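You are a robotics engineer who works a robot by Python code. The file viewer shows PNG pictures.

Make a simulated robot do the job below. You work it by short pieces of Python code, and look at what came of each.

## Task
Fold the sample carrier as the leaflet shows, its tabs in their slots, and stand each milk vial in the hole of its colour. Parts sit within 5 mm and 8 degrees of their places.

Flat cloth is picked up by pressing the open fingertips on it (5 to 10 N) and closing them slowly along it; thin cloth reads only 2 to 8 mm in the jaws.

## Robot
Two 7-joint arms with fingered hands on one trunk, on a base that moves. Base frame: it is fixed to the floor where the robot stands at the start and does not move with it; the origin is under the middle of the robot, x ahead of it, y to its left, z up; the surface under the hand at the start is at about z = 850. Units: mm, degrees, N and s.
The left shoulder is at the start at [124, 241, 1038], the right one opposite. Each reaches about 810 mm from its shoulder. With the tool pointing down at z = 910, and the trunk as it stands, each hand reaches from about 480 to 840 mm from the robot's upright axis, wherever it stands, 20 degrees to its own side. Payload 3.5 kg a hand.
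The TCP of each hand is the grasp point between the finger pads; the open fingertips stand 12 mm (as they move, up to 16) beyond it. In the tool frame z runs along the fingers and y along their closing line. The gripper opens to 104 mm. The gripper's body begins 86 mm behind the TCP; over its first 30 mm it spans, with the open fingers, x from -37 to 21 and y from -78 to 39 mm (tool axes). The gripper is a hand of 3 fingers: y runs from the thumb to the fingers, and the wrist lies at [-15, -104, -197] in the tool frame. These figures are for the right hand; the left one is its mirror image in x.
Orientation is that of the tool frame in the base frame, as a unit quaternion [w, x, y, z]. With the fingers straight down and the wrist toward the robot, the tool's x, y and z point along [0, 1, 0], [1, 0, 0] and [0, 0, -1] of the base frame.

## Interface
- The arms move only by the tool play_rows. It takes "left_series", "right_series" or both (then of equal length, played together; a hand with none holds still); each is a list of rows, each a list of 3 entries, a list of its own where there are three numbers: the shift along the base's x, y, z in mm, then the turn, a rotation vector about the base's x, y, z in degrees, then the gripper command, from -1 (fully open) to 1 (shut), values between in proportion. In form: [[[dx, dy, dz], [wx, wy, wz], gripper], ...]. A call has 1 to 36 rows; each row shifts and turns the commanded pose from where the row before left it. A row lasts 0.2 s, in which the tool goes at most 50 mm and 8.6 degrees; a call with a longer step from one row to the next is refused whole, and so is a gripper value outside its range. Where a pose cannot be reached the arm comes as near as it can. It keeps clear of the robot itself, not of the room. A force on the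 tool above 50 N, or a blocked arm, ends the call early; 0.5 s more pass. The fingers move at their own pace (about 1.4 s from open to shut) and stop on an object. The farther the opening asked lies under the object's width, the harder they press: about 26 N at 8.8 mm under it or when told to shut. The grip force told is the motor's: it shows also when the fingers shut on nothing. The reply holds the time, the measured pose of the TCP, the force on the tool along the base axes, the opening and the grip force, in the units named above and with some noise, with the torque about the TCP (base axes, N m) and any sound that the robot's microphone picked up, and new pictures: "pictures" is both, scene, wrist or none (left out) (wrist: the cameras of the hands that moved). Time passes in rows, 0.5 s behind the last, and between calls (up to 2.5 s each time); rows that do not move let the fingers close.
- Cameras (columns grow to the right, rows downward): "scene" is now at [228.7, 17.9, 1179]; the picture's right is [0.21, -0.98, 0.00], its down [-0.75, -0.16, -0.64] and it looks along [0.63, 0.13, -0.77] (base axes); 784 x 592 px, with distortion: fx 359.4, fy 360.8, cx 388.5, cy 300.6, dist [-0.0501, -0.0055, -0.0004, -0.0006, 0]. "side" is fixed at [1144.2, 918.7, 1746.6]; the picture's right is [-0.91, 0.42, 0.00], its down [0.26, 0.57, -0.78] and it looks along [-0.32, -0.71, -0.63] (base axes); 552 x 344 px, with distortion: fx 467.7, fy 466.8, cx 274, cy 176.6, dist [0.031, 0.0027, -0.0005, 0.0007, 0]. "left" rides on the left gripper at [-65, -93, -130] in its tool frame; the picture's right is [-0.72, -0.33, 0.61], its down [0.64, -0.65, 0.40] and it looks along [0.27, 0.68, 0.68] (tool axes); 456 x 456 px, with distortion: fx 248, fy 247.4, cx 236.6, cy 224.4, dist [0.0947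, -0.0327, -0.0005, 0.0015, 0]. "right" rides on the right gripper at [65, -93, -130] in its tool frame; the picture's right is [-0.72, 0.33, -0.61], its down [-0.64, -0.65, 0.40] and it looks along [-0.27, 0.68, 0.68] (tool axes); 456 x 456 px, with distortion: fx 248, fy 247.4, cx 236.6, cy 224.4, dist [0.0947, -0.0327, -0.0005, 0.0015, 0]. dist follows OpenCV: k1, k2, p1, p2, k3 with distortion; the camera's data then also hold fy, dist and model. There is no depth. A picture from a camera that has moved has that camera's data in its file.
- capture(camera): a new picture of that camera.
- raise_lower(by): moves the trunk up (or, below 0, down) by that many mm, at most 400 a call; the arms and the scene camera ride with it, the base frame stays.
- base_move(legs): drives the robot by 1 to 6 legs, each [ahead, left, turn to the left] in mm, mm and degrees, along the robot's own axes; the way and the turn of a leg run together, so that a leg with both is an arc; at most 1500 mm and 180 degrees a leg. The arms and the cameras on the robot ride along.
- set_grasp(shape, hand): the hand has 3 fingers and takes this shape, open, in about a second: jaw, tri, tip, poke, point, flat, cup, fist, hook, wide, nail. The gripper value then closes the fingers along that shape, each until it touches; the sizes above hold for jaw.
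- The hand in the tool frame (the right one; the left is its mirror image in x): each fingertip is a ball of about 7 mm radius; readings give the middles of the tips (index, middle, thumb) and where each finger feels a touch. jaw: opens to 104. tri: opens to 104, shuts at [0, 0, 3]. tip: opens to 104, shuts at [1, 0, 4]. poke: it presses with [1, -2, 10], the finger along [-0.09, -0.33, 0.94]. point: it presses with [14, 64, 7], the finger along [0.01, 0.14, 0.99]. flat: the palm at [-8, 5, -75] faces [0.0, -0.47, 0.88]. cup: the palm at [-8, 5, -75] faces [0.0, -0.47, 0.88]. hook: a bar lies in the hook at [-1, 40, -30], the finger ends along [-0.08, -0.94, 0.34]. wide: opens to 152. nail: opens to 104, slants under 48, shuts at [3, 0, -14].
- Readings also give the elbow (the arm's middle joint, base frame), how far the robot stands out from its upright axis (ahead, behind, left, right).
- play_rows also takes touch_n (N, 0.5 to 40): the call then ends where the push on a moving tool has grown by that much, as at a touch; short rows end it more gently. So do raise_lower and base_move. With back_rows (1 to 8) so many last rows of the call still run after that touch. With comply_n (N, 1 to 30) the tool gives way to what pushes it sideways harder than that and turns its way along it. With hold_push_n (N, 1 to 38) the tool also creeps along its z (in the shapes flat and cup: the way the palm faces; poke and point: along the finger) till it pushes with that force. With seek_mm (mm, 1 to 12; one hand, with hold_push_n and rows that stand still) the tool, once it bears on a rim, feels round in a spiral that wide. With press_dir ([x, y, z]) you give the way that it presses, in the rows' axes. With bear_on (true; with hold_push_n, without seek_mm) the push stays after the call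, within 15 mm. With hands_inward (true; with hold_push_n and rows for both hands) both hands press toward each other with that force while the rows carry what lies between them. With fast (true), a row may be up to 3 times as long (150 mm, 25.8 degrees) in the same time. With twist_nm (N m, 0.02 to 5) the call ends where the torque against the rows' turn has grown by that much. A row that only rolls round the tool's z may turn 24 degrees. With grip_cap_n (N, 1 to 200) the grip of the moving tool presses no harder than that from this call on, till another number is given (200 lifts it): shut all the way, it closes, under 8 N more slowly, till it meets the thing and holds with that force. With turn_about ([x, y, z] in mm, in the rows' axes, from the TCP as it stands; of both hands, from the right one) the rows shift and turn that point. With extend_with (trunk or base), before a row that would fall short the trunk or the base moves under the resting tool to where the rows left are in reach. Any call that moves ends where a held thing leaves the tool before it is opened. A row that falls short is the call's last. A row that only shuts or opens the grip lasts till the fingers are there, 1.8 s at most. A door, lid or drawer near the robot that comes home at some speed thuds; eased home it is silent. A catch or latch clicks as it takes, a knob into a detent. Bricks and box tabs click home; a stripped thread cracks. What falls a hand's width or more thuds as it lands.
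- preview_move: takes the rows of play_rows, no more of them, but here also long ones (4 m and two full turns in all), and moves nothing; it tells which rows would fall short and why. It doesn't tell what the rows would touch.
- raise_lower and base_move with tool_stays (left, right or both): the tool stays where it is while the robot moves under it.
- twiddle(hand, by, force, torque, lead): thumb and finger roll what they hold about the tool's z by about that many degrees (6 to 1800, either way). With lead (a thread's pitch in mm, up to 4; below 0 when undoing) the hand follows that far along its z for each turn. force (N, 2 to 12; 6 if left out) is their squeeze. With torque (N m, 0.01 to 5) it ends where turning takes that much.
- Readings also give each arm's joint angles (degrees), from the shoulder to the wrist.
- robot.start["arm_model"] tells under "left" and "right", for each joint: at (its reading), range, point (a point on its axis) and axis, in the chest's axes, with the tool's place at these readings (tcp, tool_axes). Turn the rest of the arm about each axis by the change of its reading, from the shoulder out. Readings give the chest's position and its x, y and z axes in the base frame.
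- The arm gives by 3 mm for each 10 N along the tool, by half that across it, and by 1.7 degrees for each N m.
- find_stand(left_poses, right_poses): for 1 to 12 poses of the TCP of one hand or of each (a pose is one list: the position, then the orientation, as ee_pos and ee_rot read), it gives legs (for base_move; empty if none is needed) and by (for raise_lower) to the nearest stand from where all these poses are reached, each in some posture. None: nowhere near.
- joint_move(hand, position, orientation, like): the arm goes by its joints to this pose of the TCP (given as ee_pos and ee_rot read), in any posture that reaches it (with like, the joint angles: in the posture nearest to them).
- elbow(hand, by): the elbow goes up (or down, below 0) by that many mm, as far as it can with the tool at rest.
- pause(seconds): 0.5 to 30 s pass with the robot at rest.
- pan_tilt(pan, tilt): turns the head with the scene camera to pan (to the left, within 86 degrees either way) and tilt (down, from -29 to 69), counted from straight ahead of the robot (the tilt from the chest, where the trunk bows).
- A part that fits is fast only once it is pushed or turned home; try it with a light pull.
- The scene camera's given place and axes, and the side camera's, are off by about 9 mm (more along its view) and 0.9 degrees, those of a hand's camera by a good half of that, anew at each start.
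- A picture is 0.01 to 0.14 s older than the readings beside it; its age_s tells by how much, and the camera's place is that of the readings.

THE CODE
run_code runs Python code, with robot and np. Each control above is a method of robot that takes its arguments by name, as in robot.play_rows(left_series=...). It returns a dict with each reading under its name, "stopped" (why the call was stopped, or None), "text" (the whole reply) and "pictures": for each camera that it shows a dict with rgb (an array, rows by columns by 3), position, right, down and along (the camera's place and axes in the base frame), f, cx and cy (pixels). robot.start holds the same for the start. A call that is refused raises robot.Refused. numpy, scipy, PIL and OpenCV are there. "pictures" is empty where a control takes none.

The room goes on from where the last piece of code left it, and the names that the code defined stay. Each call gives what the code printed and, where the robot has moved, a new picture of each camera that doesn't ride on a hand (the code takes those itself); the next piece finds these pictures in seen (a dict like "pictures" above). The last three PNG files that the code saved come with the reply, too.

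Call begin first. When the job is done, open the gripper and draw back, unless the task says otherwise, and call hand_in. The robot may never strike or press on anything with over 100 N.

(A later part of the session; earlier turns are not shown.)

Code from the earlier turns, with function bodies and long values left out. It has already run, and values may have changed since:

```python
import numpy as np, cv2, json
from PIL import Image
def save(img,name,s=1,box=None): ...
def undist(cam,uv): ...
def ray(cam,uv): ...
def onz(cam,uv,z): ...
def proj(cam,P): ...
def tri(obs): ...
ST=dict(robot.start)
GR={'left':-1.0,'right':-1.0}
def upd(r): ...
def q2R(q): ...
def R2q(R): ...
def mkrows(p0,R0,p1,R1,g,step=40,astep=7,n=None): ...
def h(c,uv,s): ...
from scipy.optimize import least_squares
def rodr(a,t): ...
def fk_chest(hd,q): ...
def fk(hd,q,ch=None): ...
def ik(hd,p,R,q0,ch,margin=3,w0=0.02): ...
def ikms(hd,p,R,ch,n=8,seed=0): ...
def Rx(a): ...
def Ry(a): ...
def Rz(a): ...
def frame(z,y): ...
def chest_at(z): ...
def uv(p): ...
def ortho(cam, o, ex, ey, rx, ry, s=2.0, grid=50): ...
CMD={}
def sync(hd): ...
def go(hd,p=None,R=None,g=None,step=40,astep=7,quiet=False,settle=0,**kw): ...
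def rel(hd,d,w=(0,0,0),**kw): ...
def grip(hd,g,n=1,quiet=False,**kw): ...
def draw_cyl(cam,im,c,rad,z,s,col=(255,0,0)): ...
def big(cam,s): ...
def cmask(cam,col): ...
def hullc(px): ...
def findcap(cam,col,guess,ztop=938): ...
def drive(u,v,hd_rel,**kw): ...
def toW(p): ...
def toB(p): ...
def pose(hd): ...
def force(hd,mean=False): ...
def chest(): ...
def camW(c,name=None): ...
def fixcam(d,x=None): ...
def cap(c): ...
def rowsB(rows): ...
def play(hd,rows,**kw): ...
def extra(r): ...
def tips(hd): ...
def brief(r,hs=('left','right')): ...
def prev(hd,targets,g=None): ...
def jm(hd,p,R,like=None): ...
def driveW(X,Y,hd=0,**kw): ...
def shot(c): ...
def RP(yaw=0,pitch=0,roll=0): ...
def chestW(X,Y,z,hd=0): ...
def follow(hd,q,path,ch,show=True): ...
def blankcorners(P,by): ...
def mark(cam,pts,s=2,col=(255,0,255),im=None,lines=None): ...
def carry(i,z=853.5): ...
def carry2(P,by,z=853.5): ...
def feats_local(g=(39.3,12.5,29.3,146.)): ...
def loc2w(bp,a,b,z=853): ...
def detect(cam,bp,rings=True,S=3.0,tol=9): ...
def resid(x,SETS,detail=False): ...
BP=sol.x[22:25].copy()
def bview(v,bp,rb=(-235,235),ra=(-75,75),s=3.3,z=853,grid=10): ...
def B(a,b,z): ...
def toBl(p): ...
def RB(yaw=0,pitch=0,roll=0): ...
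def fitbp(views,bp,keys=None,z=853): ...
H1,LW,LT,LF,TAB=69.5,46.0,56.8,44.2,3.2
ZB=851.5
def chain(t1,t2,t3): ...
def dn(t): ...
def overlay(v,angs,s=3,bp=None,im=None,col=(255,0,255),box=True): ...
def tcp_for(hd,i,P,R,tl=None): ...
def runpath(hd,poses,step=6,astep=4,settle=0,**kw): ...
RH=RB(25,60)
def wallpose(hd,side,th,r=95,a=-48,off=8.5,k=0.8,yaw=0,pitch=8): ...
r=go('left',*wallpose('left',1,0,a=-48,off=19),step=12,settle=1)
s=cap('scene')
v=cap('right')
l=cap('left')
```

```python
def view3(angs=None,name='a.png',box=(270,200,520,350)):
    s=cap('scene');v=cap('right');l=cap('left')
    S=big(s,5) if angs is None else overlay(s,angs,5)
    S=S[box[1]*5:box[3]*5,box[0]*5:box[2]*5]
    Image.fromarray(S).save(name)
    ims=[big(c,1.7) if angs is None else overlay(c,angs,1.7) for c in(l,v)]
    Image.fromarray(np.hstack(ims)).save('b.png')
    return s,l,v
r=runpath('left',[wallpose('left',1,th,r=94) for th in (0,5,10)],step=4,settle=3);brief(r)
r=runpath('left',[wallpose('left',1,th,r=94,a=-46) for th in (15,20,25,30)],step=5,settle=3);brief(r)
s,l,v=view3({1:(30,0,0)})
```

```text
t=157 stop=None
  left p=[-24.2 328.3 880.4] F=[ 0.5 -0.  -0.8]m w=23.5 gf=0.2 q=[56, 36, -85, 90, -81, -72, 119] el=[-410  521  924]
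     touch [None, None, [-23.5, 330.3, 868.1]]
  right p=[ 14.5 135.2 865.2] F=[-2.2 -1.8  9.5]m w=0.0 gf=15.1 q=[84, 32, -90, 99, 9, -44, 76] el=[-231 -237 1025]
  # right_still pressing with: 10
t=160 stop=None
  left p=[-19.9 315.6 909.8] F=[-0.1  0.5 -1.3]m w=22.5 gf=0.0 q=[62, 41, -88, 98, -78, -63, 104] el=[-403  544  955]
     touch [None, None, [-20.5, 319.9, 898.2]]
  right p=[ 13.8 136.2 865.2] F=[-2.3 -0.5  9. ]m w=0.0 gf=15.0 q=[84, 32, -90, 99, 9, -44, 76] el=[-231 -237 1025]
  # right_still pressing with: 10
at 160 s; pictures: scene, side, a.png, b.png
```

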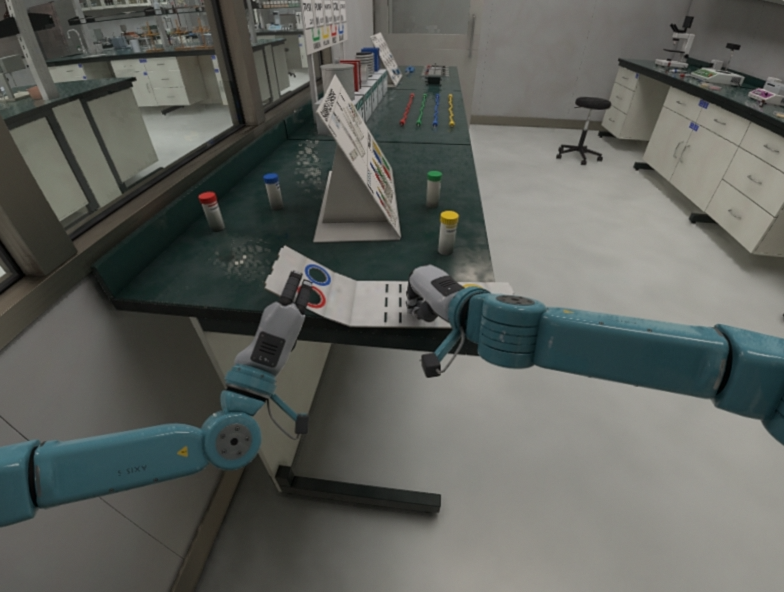

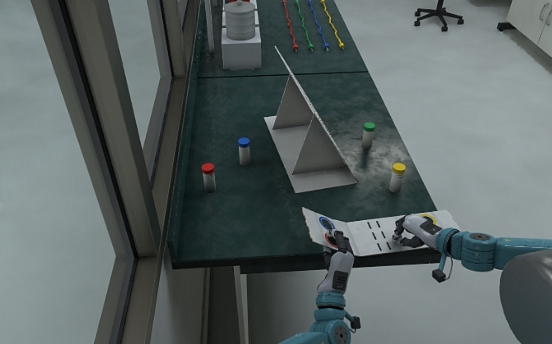

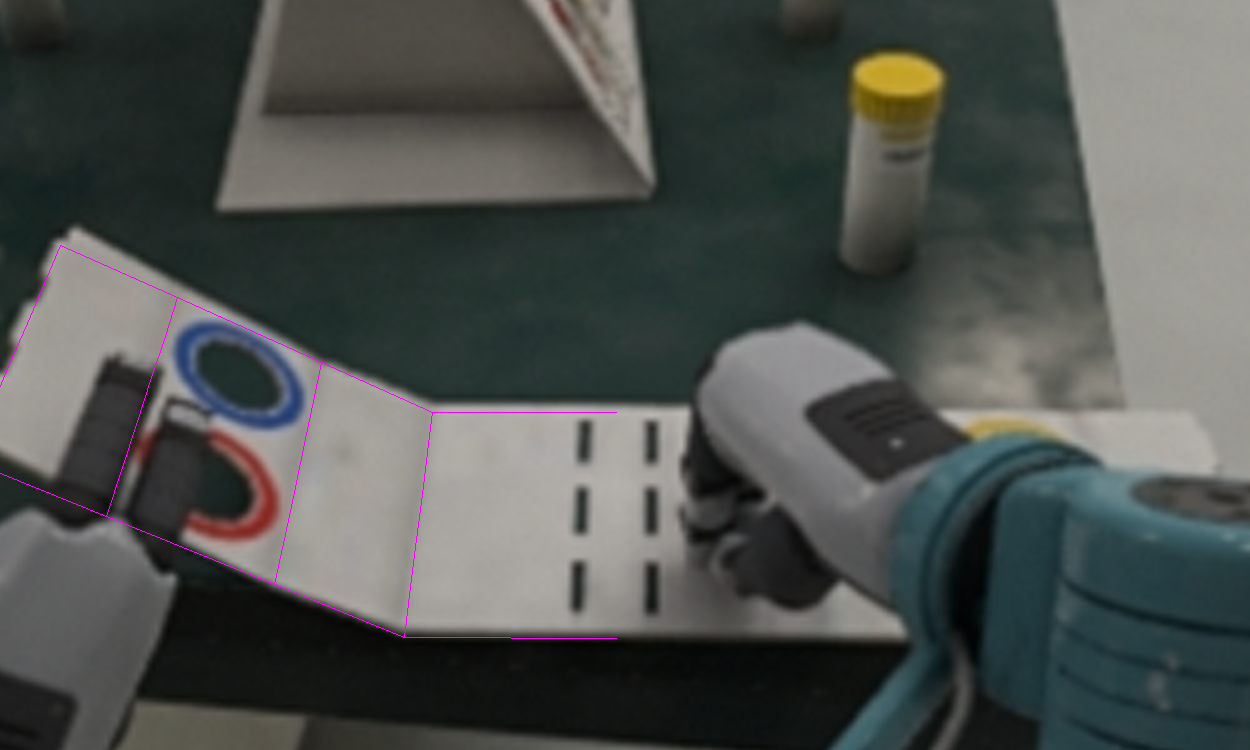

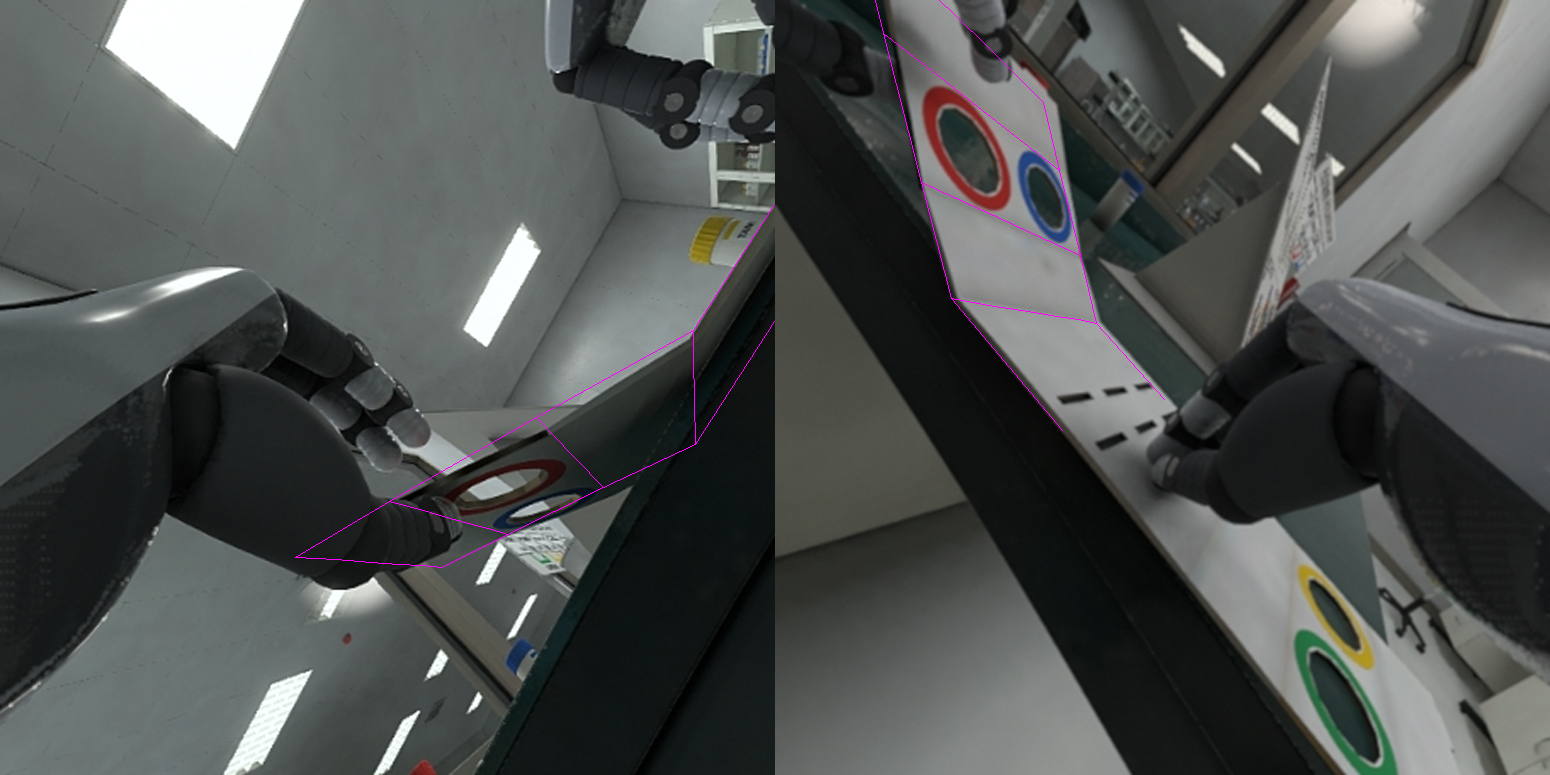

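```python
r=runpath('left',[wallpose('left',1,th,r=94,a=-46) for th in range(35,61,5)],step=5,settle=3);brief(r)
r=runpath('left',[wallpose('left',1,th,r=94,a=-46) for th in range(65,91,5)],step=5,settle=3);brief(r)
s,l,v=view3({1:(90,0,0)},box=(270,170,520,350))
```

```text
t=163 stop=None
  left p=[-18.8 279.  941.9] F=[-0.2  1.  -0.5]m w=22.5 gf=0.2 q=[72, 44, -91, 107, -66, -48, 77] el=[-389  557  991]
     touch [None, None, [-18.3, 287.1, 931.2]]
  right p=[ 13.6 136.1 864.9] F=[-1.5 -1.3  9.8]m w=0.0 gf=14.8 q=[84, 32, -90, 99, 9, -44, 76] el=[-232 -237 1026]
  # right_still pressing with: 10
t=166 stop=None
  left p=[-13.1 228.4 951.9] F=[0.1 1.  0.5]m w=24.0 gf=0.0 q=[85, 40, -99, 110, -42, -42, 45] el=[-355  543 1036]
     touch [None, None, [-12.4, 239.8, 944.7]]
  right p=[ 13.7 136.2 864.8] F=[-1.6 -1.6  9.6]m w=0.0 gf=15.0 q=[84, 32, -90, 99, 9, -44, 76] el=[-233 -238 1026]
  # right_still pressing with: 10
at 166 s; pictures: scene, side, a.png, b.png
```

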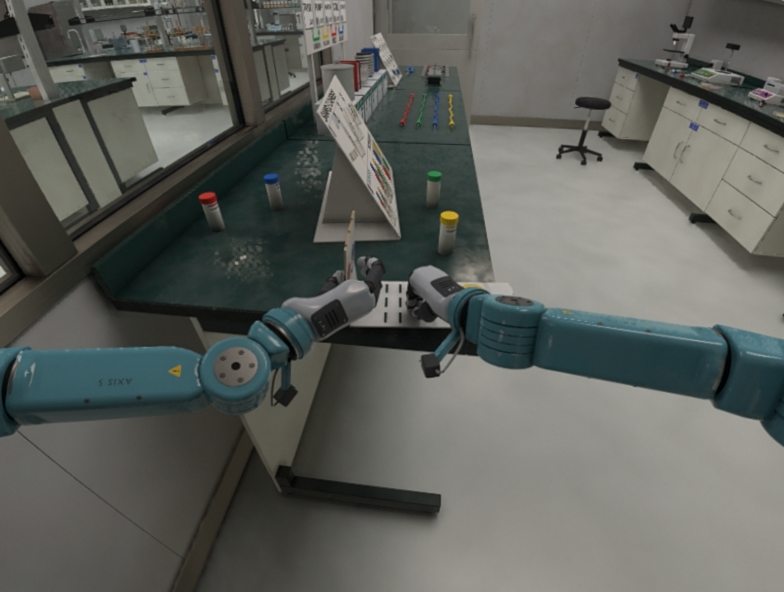

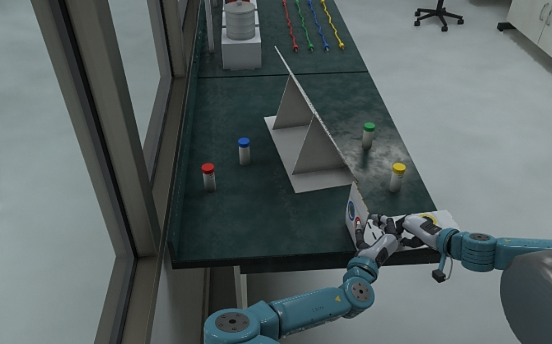

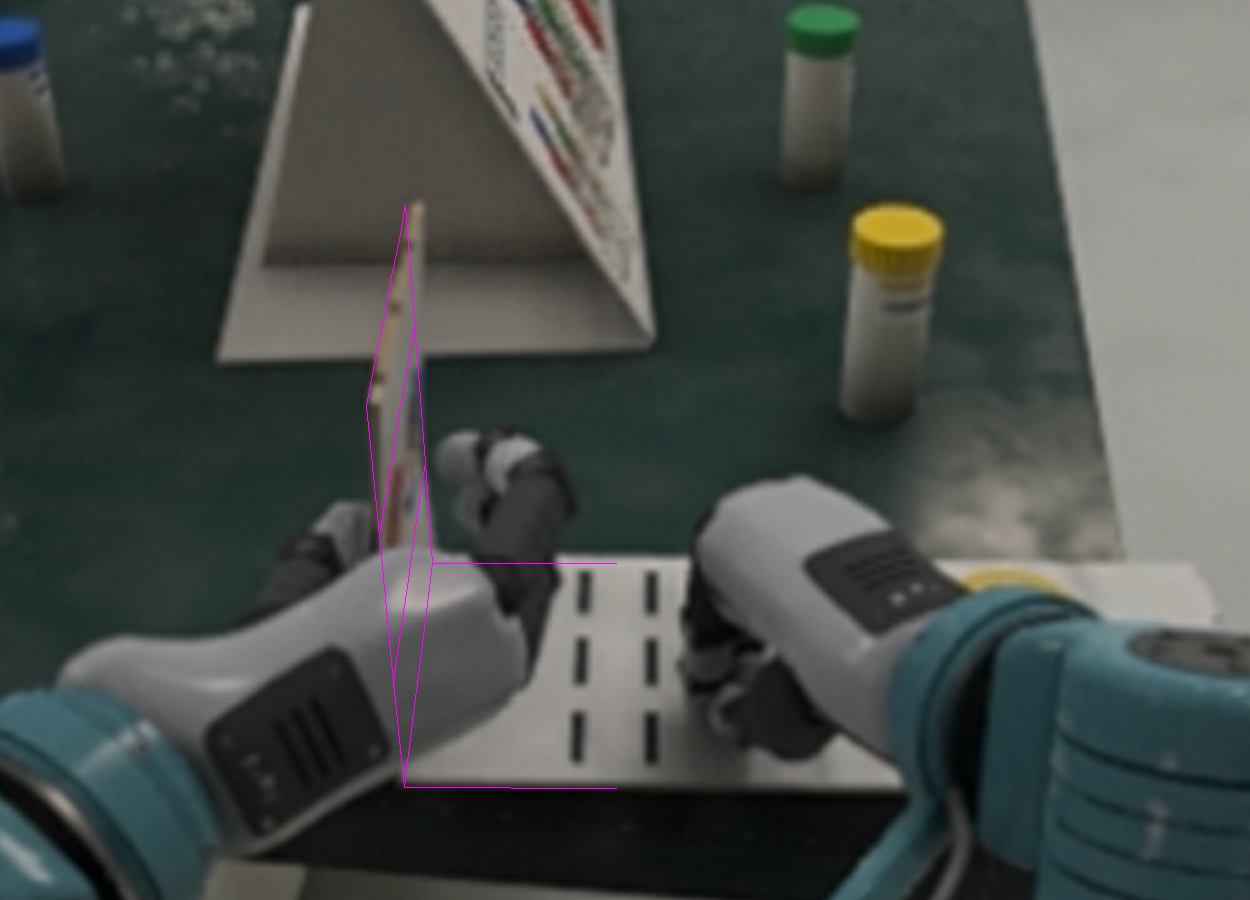

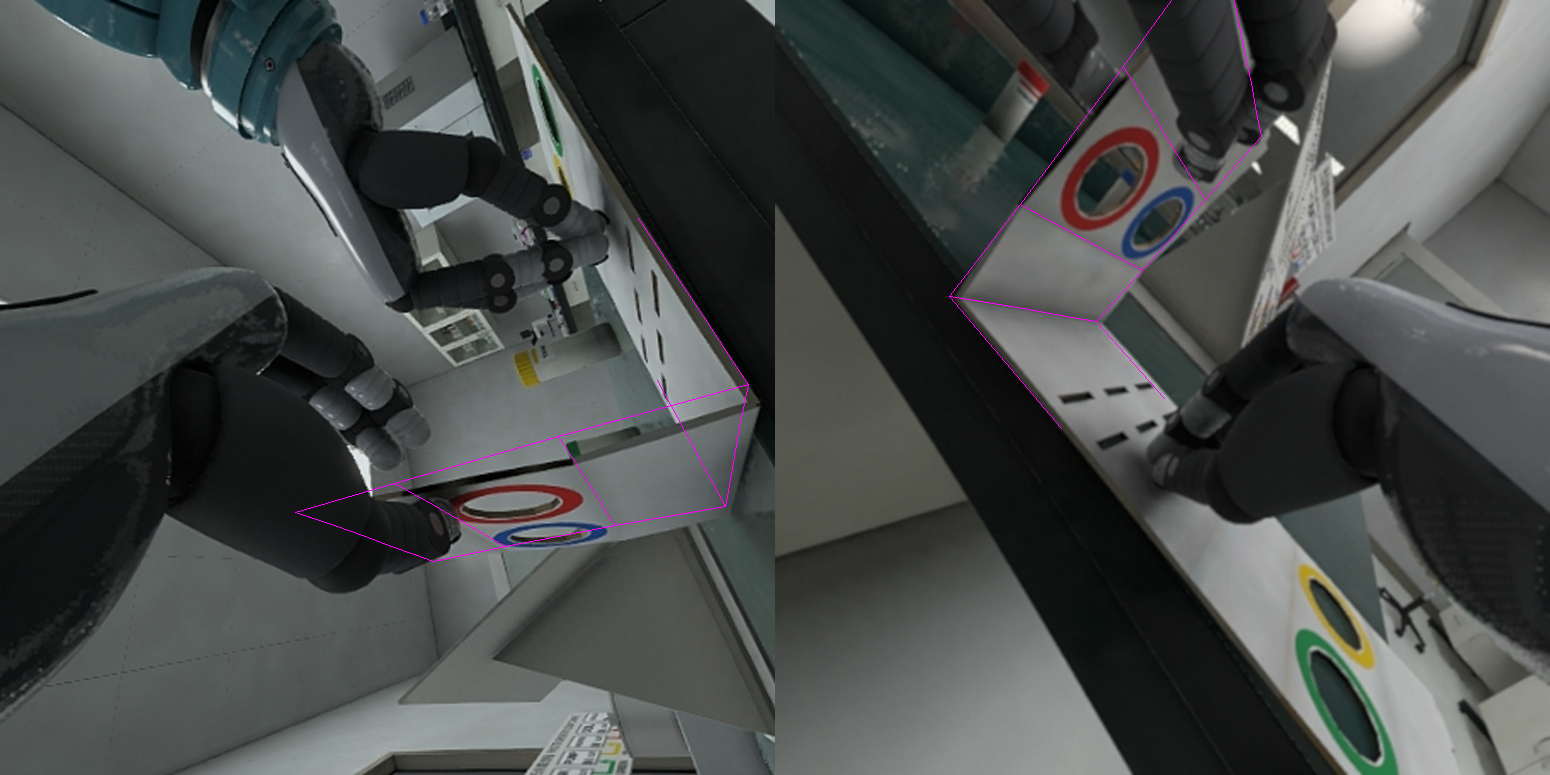

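```python
KEEP=[l,v]
r=runpath('left',[wallpose('left',1,th,r=94,a=-46) for th in range(85,74,-5)],step=5,settle=3);brief(r)
s,l,v=view3({1:(75,0,0)},box=(270,170,520,350))
```

```text
t=168 stop=None
  left p=[-14.6 254.7 951.5] F=[0.1 0.3 0.1]m w=23.3 gf=0.1 q=[77, 43, -92, 109, -55, -43, 60] el=[-372  554 1010]
     touch [None, None, [-14.3, 265.3, 943.4]]
  right p=[ 13.7 136.2 864.8] F=[-1.6 -1.4  9.3]m w=0.0 gf=15.6 q=[84, 32, -90, 99, 9, -44, 76] el=[-233 -238 1026]
  # right_still pressing with: 10
at 168 s; pictures: scene, side, a.png, b.png
```

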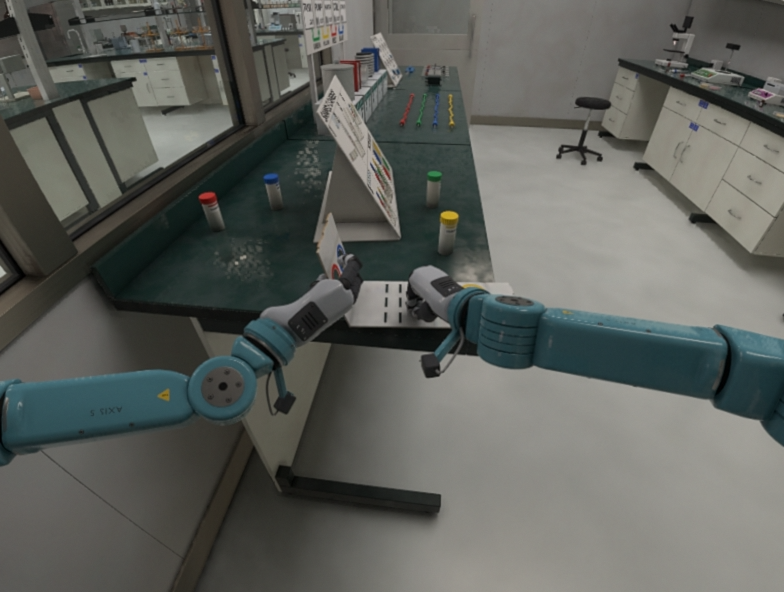

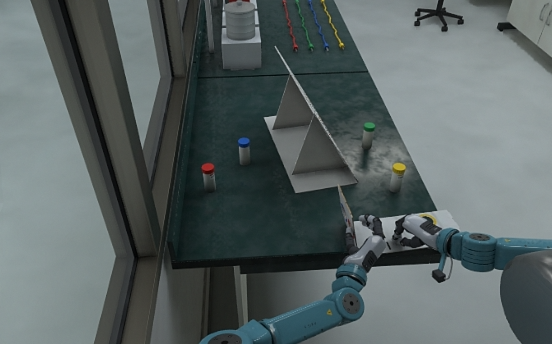

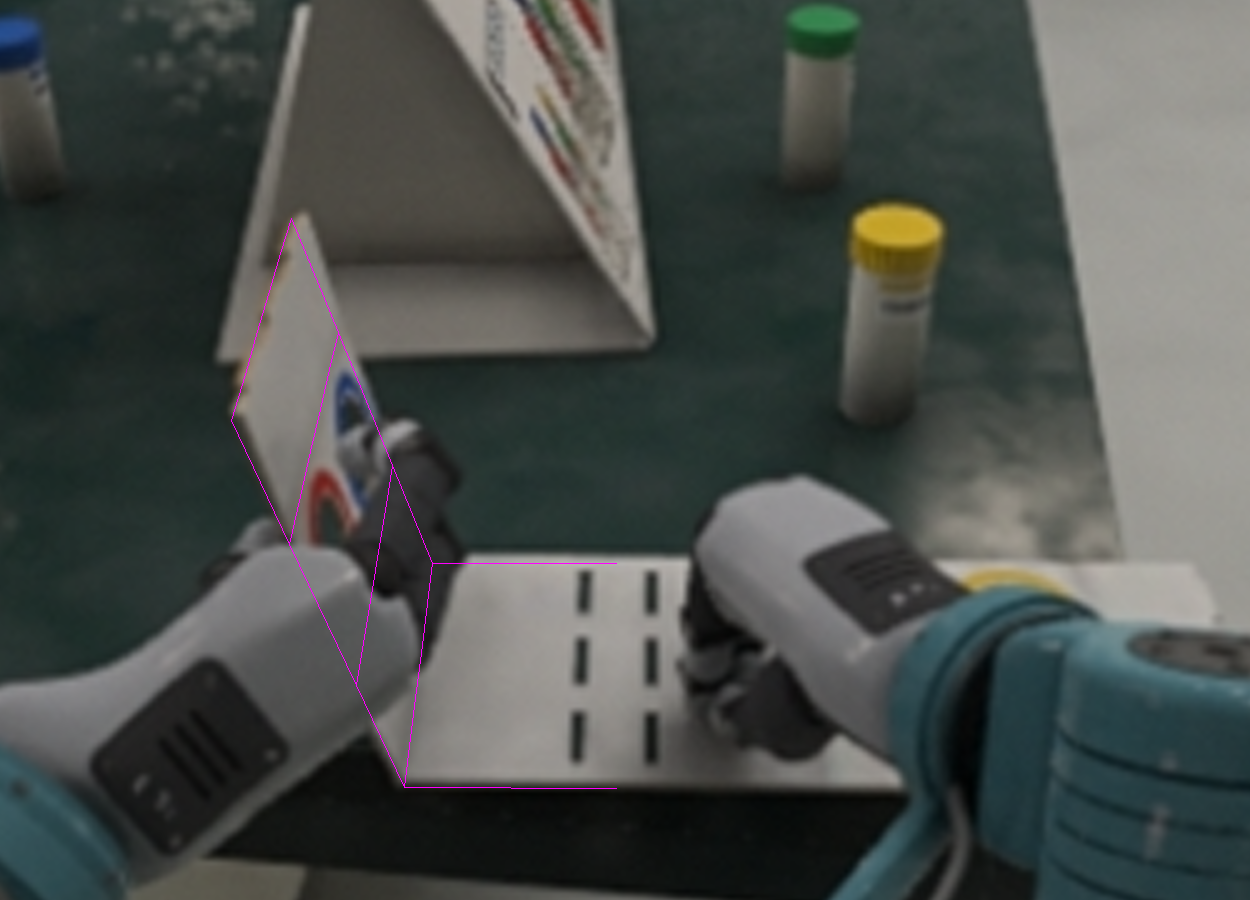

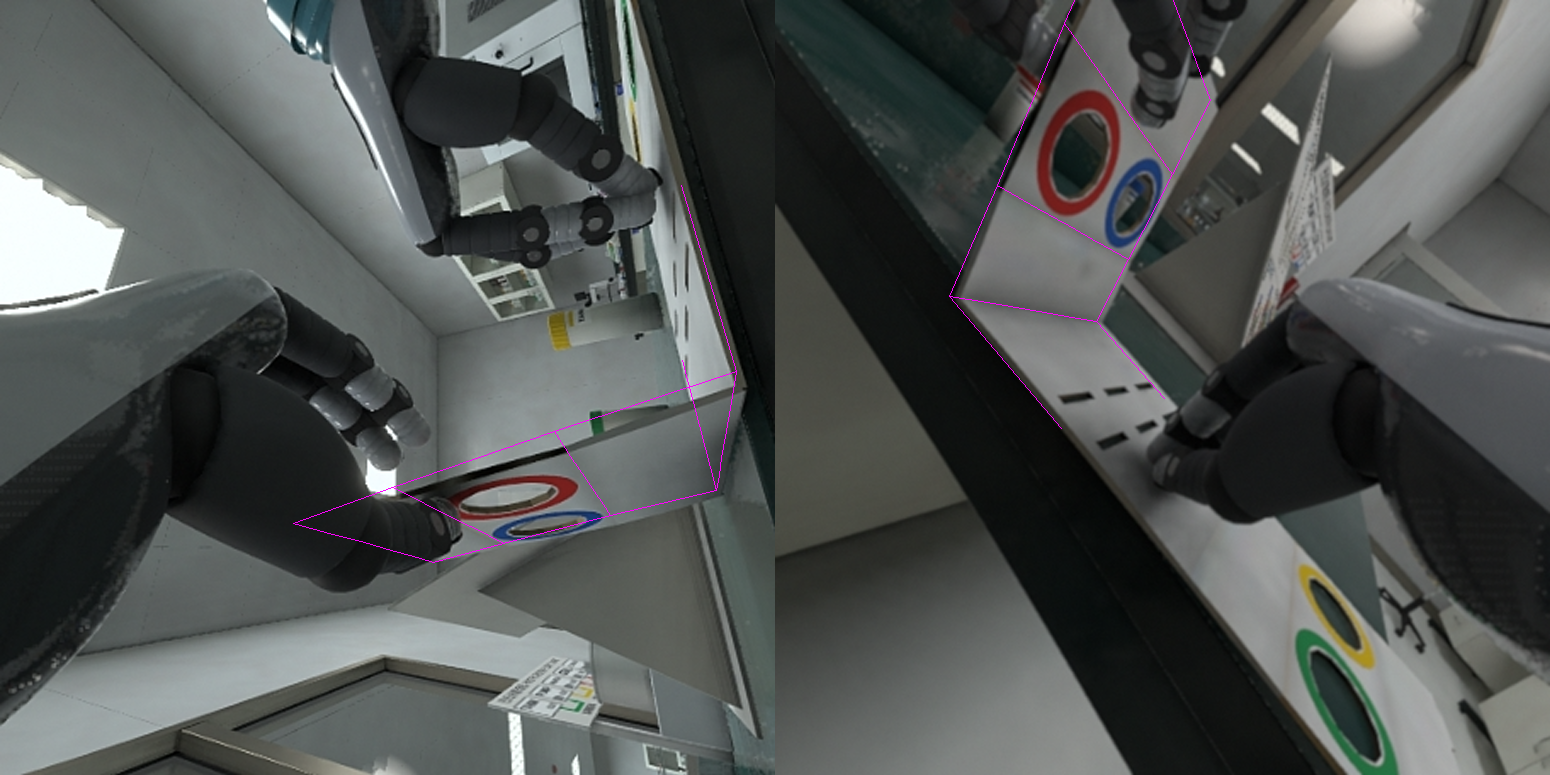

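```python
KEEP+=[l,v]
r=runpath('left',[wallpose('left',1,th,r=94,a=-46) for th in range(80,111,5)],step=5,settle=3);brief(r)
s,l,v=view3({1:(110,0,0)},box=(270,170,520,350),name='c.png')
r=runpath('left',[wallpose('left',1,th,r=94,a=-46) for th in range(105,84,-5)],step=5,settle=3);brief(r)
s,l,v=view3({1:(90,0,0)},box=(270,170,520,350))
```

```text
t=172 stop=None
  left p=[ -9.3 193.8 946. ] F=[-0.4  0.8 -0.2]m w=20.9 gf=0.0 q=[96, 33, -107, 109, -25, -43, 27] el=[-321  515 1075]
     touch [None, None, [-8.1, 207.6, 942.2]]
  right p=[ 14.2 136.9 864.7] F=[-2.4 -1.5 10.3]m w=0.0 gf=14.8 q=[83, 32, -90, 99, 8, -44, 76] el=[-237 -237 1027]
  # right_still pressing with: 10
t=174 stop=None
  left p=[-14.9 235.7 954.3] F=[-0.2  0.5  0. ]m w=21.9 gf=0.0 q=[82, 41, -96, 110, -46, -42, 50] el=[-359  549 1025]
  right p=[ 14.2 136.8 864.6] F=[-2.2 -1.9 10.3]m w=0.0 gf=15.0 q=[84, 32, -90, 99, 8, -44, 76] el=[-232 -237 1028]
  # right_still pressing with: 10
at 174 s; pictures: scene, side, c.png, a.png, b.png
```

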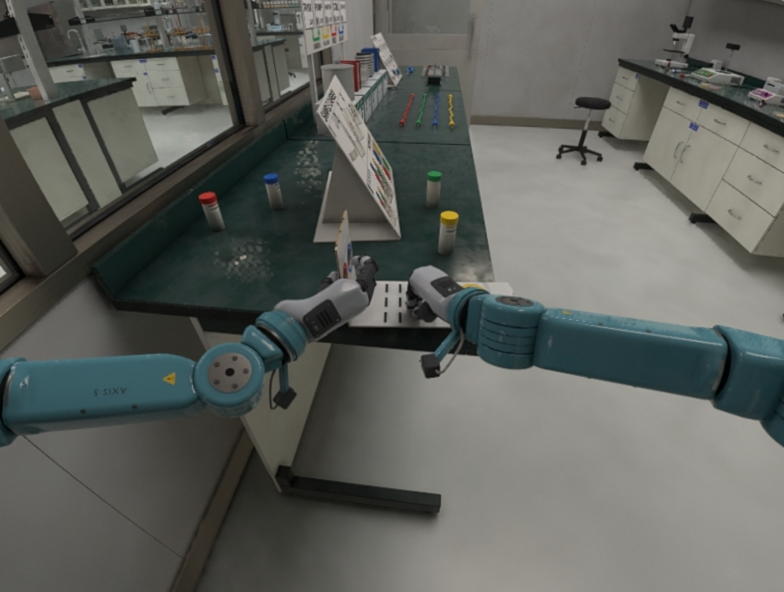

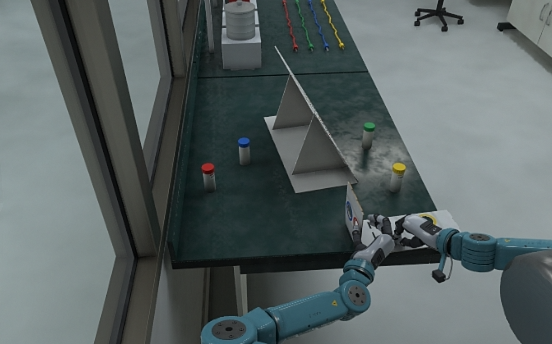

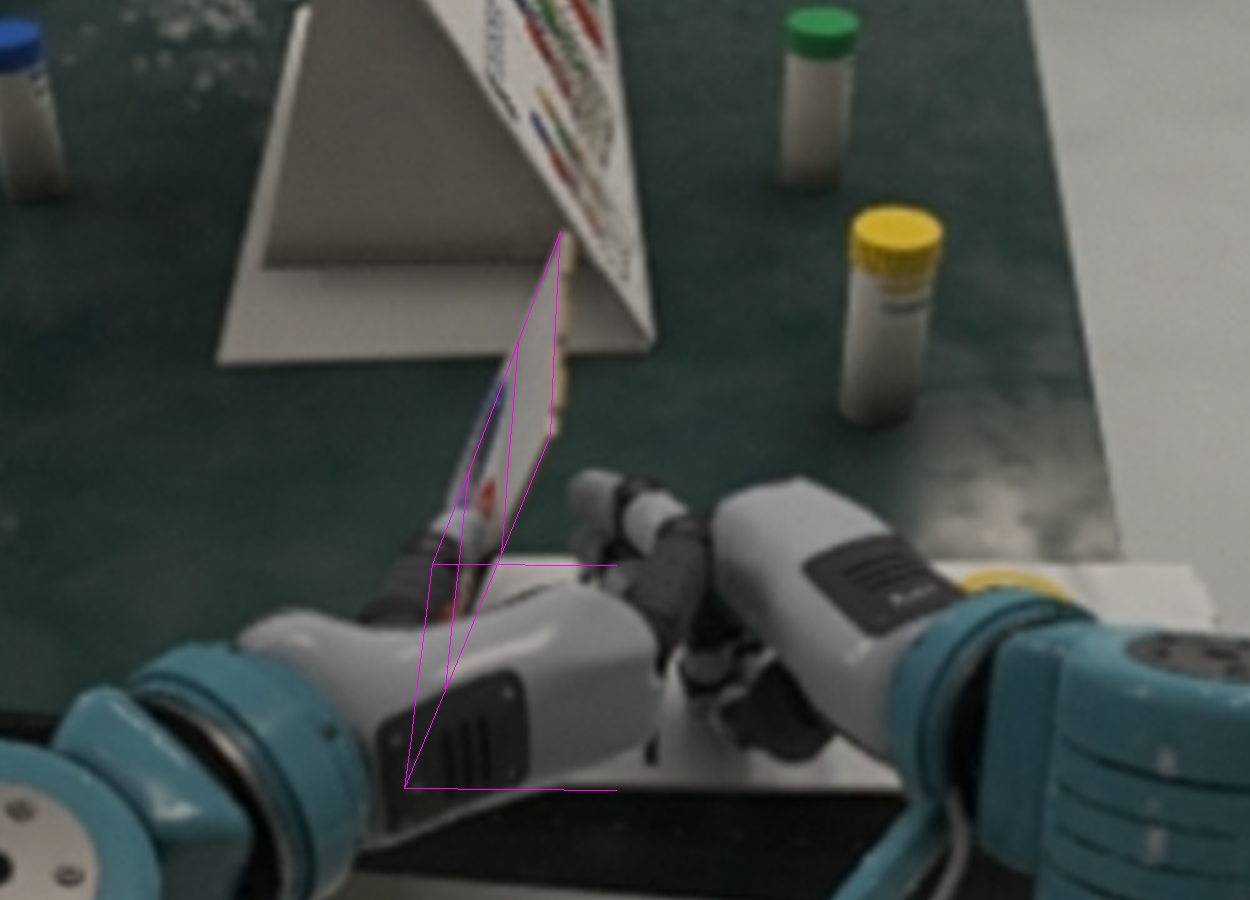

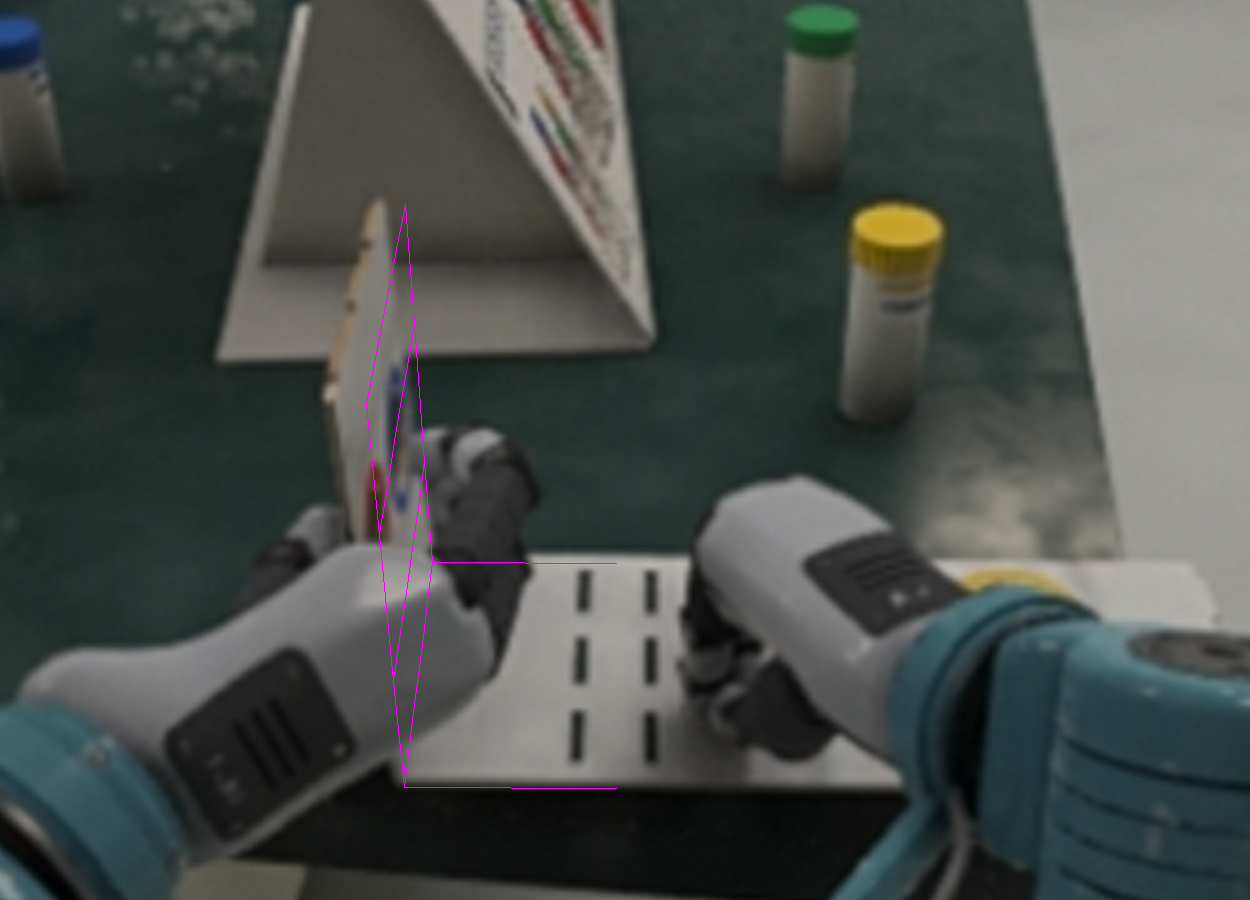

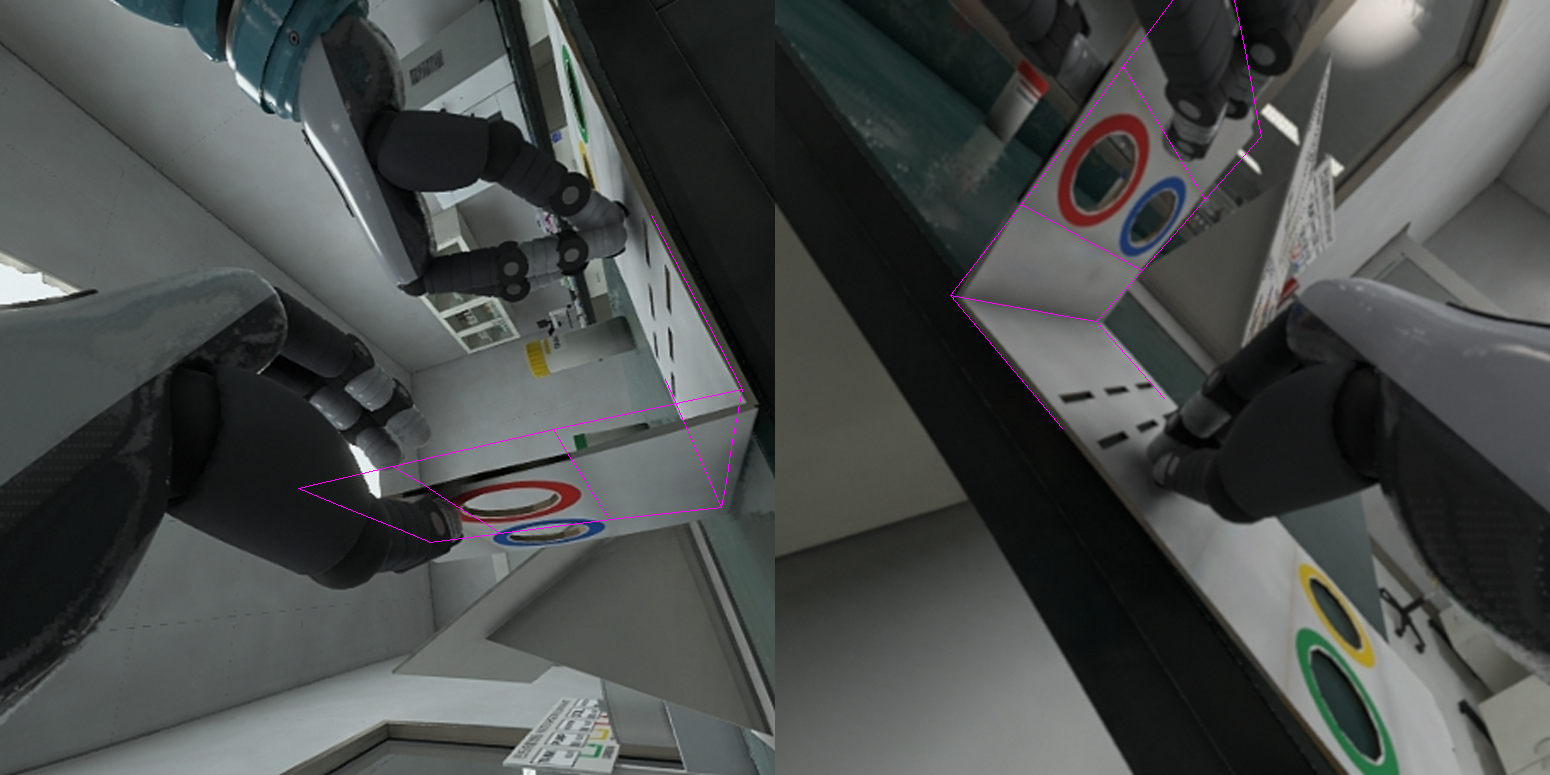

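```python
KEEP+=[l,v]
r=runpath('left',[wallpose('left',1,83,r=94,a=-46,off=16)],step=4,settle=5);brief(r)
s,l,v=view3({1:(84,0,0)},box=(270,170,520,350))
```

```text
t=176 stop=None
  left p=[-14.7 246.7 951.5] F=[-0.3  0.3 -0.3]m w=21.9 gf=0.1 q=[81, 43, -95, 110, -49, -41, 52] el=[-368  553 1023]
  right p=[ 14.2 136.8 864.6] F=[-2.3 -2.  10.4]m w=0.0 gf=15.5 q=[84, 32, -90, 99, 8, -44, 76] el=[-232 -237 1028]
  # right_still pressing with: 10
at 176 s; pictures: scene, side, a.png, b.png
```

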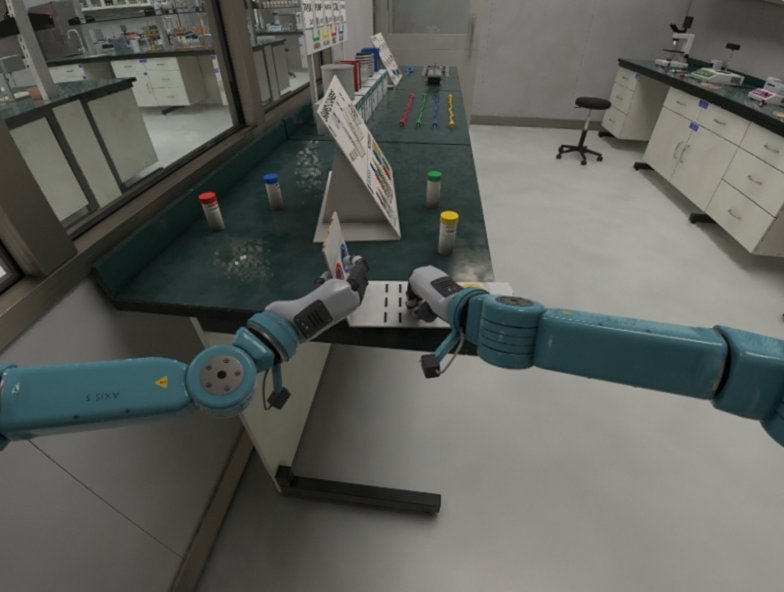

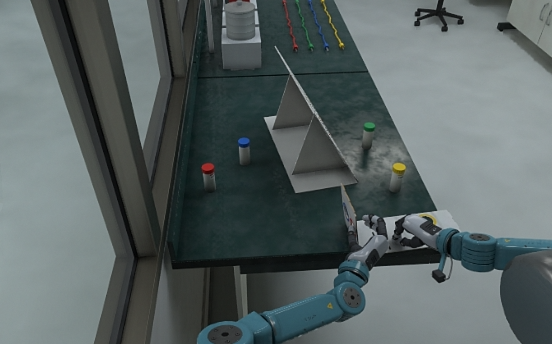

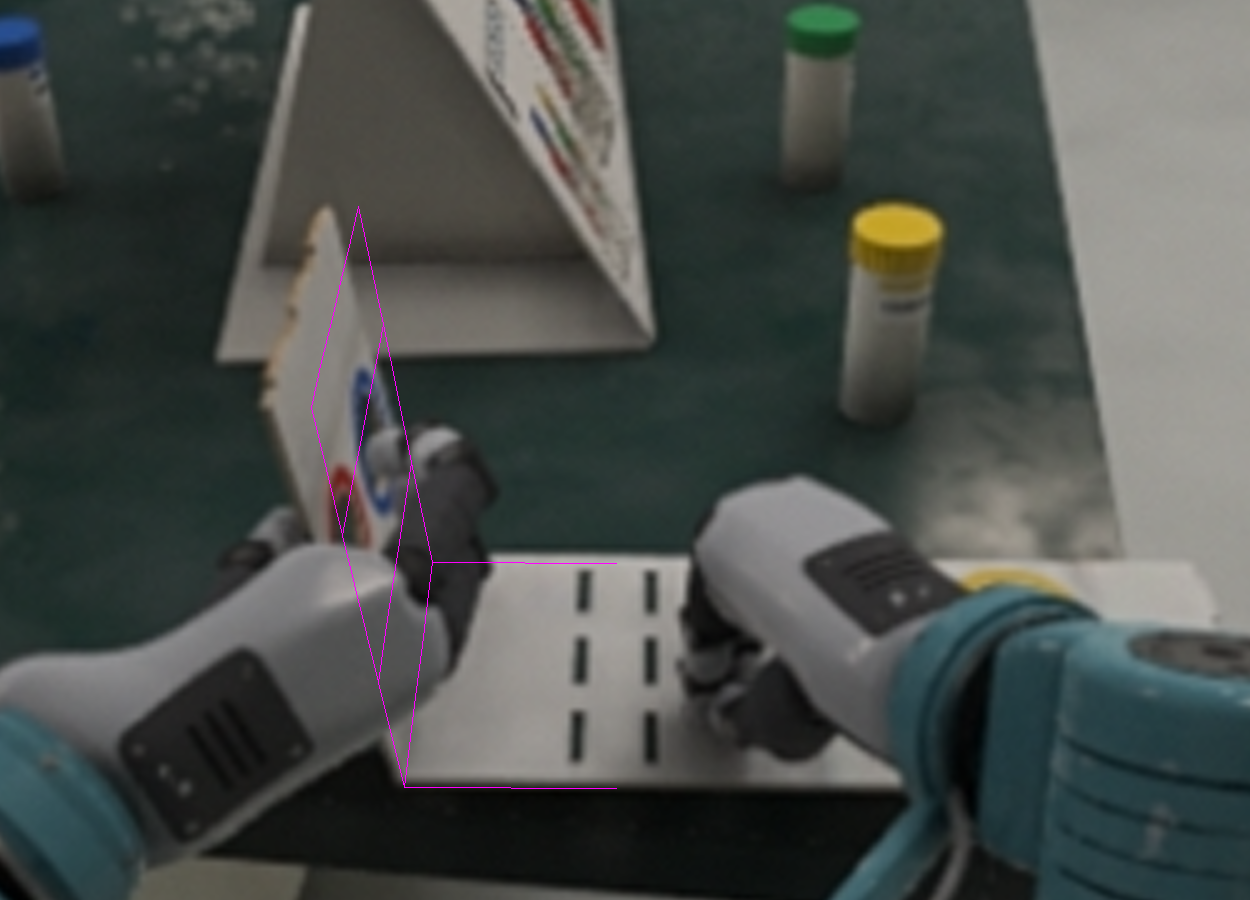

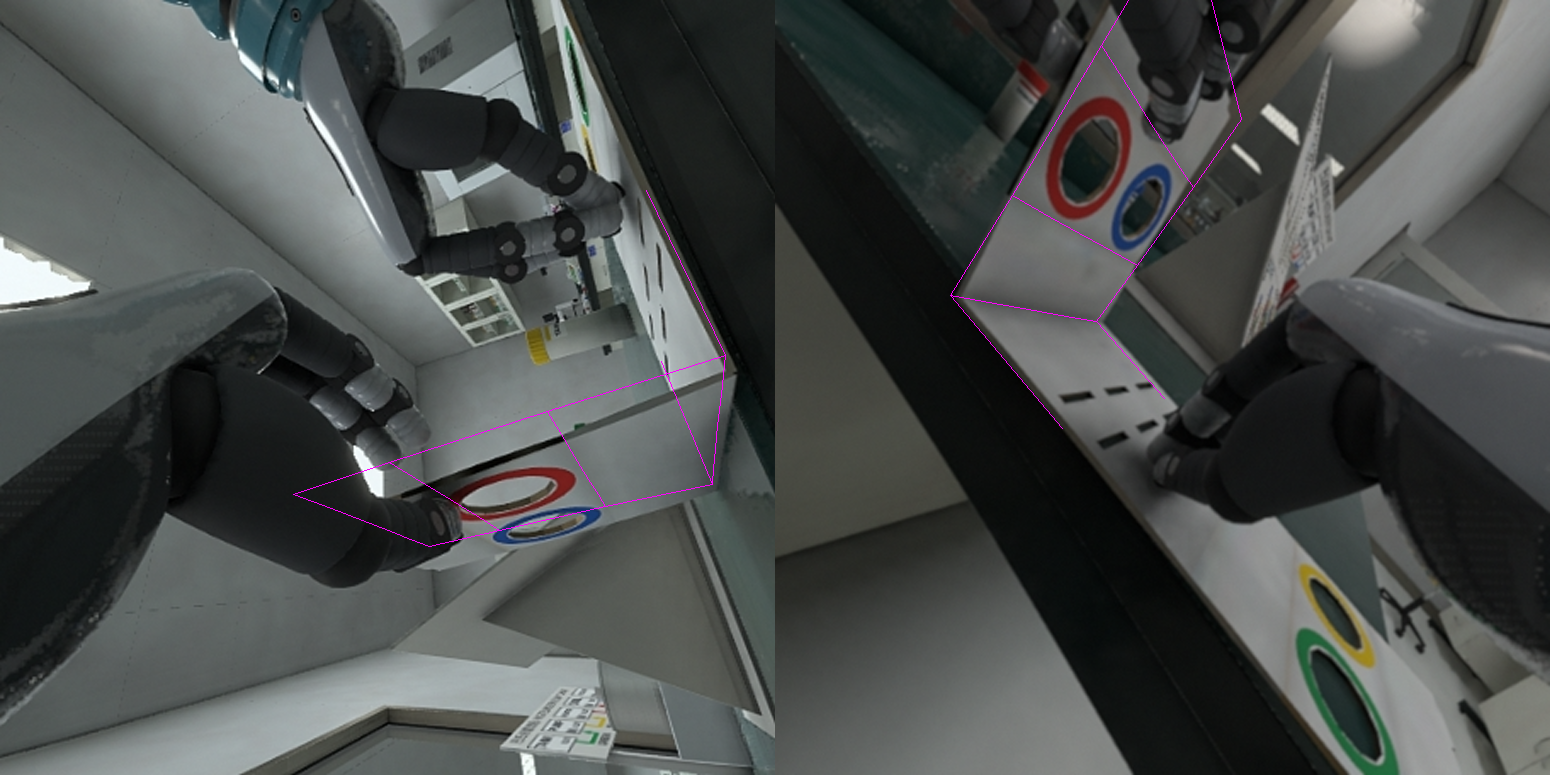

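```python
KEEP+=[l,v]
for th in (72,62):
    r=runpath('left',[wallpose('left',1,th,r=94,a=-46)],step=4,settle=5);brief(r,('left',))
    s,l,v=view3({1:(th,0,0)},box=(270,170,520,350),name='a.png' if th==72 else 'c.png')
```

```text
t=178 stop=None
  left p=[-17.8 259.8 950.1] F=[-0.1  0.3  0. ]m w=21.6 gf=0.0 q=[75, 43, -91, 109, -58, -44, 63] el=[-381  553 1000]
  # right_still pressing with: 10
t=180 stop=None
  left p=[-19.  273.5 943.8] F=[-0.1  0.1  0. ]m w=21.6 gf=0.0 q=[70, 44, -88, 107, -65, -46, 74] el=[-392  554  988]
  # right_still pressing with: 10
at 180 s; pictures: scene, side, a.png, c.png, b.png
```

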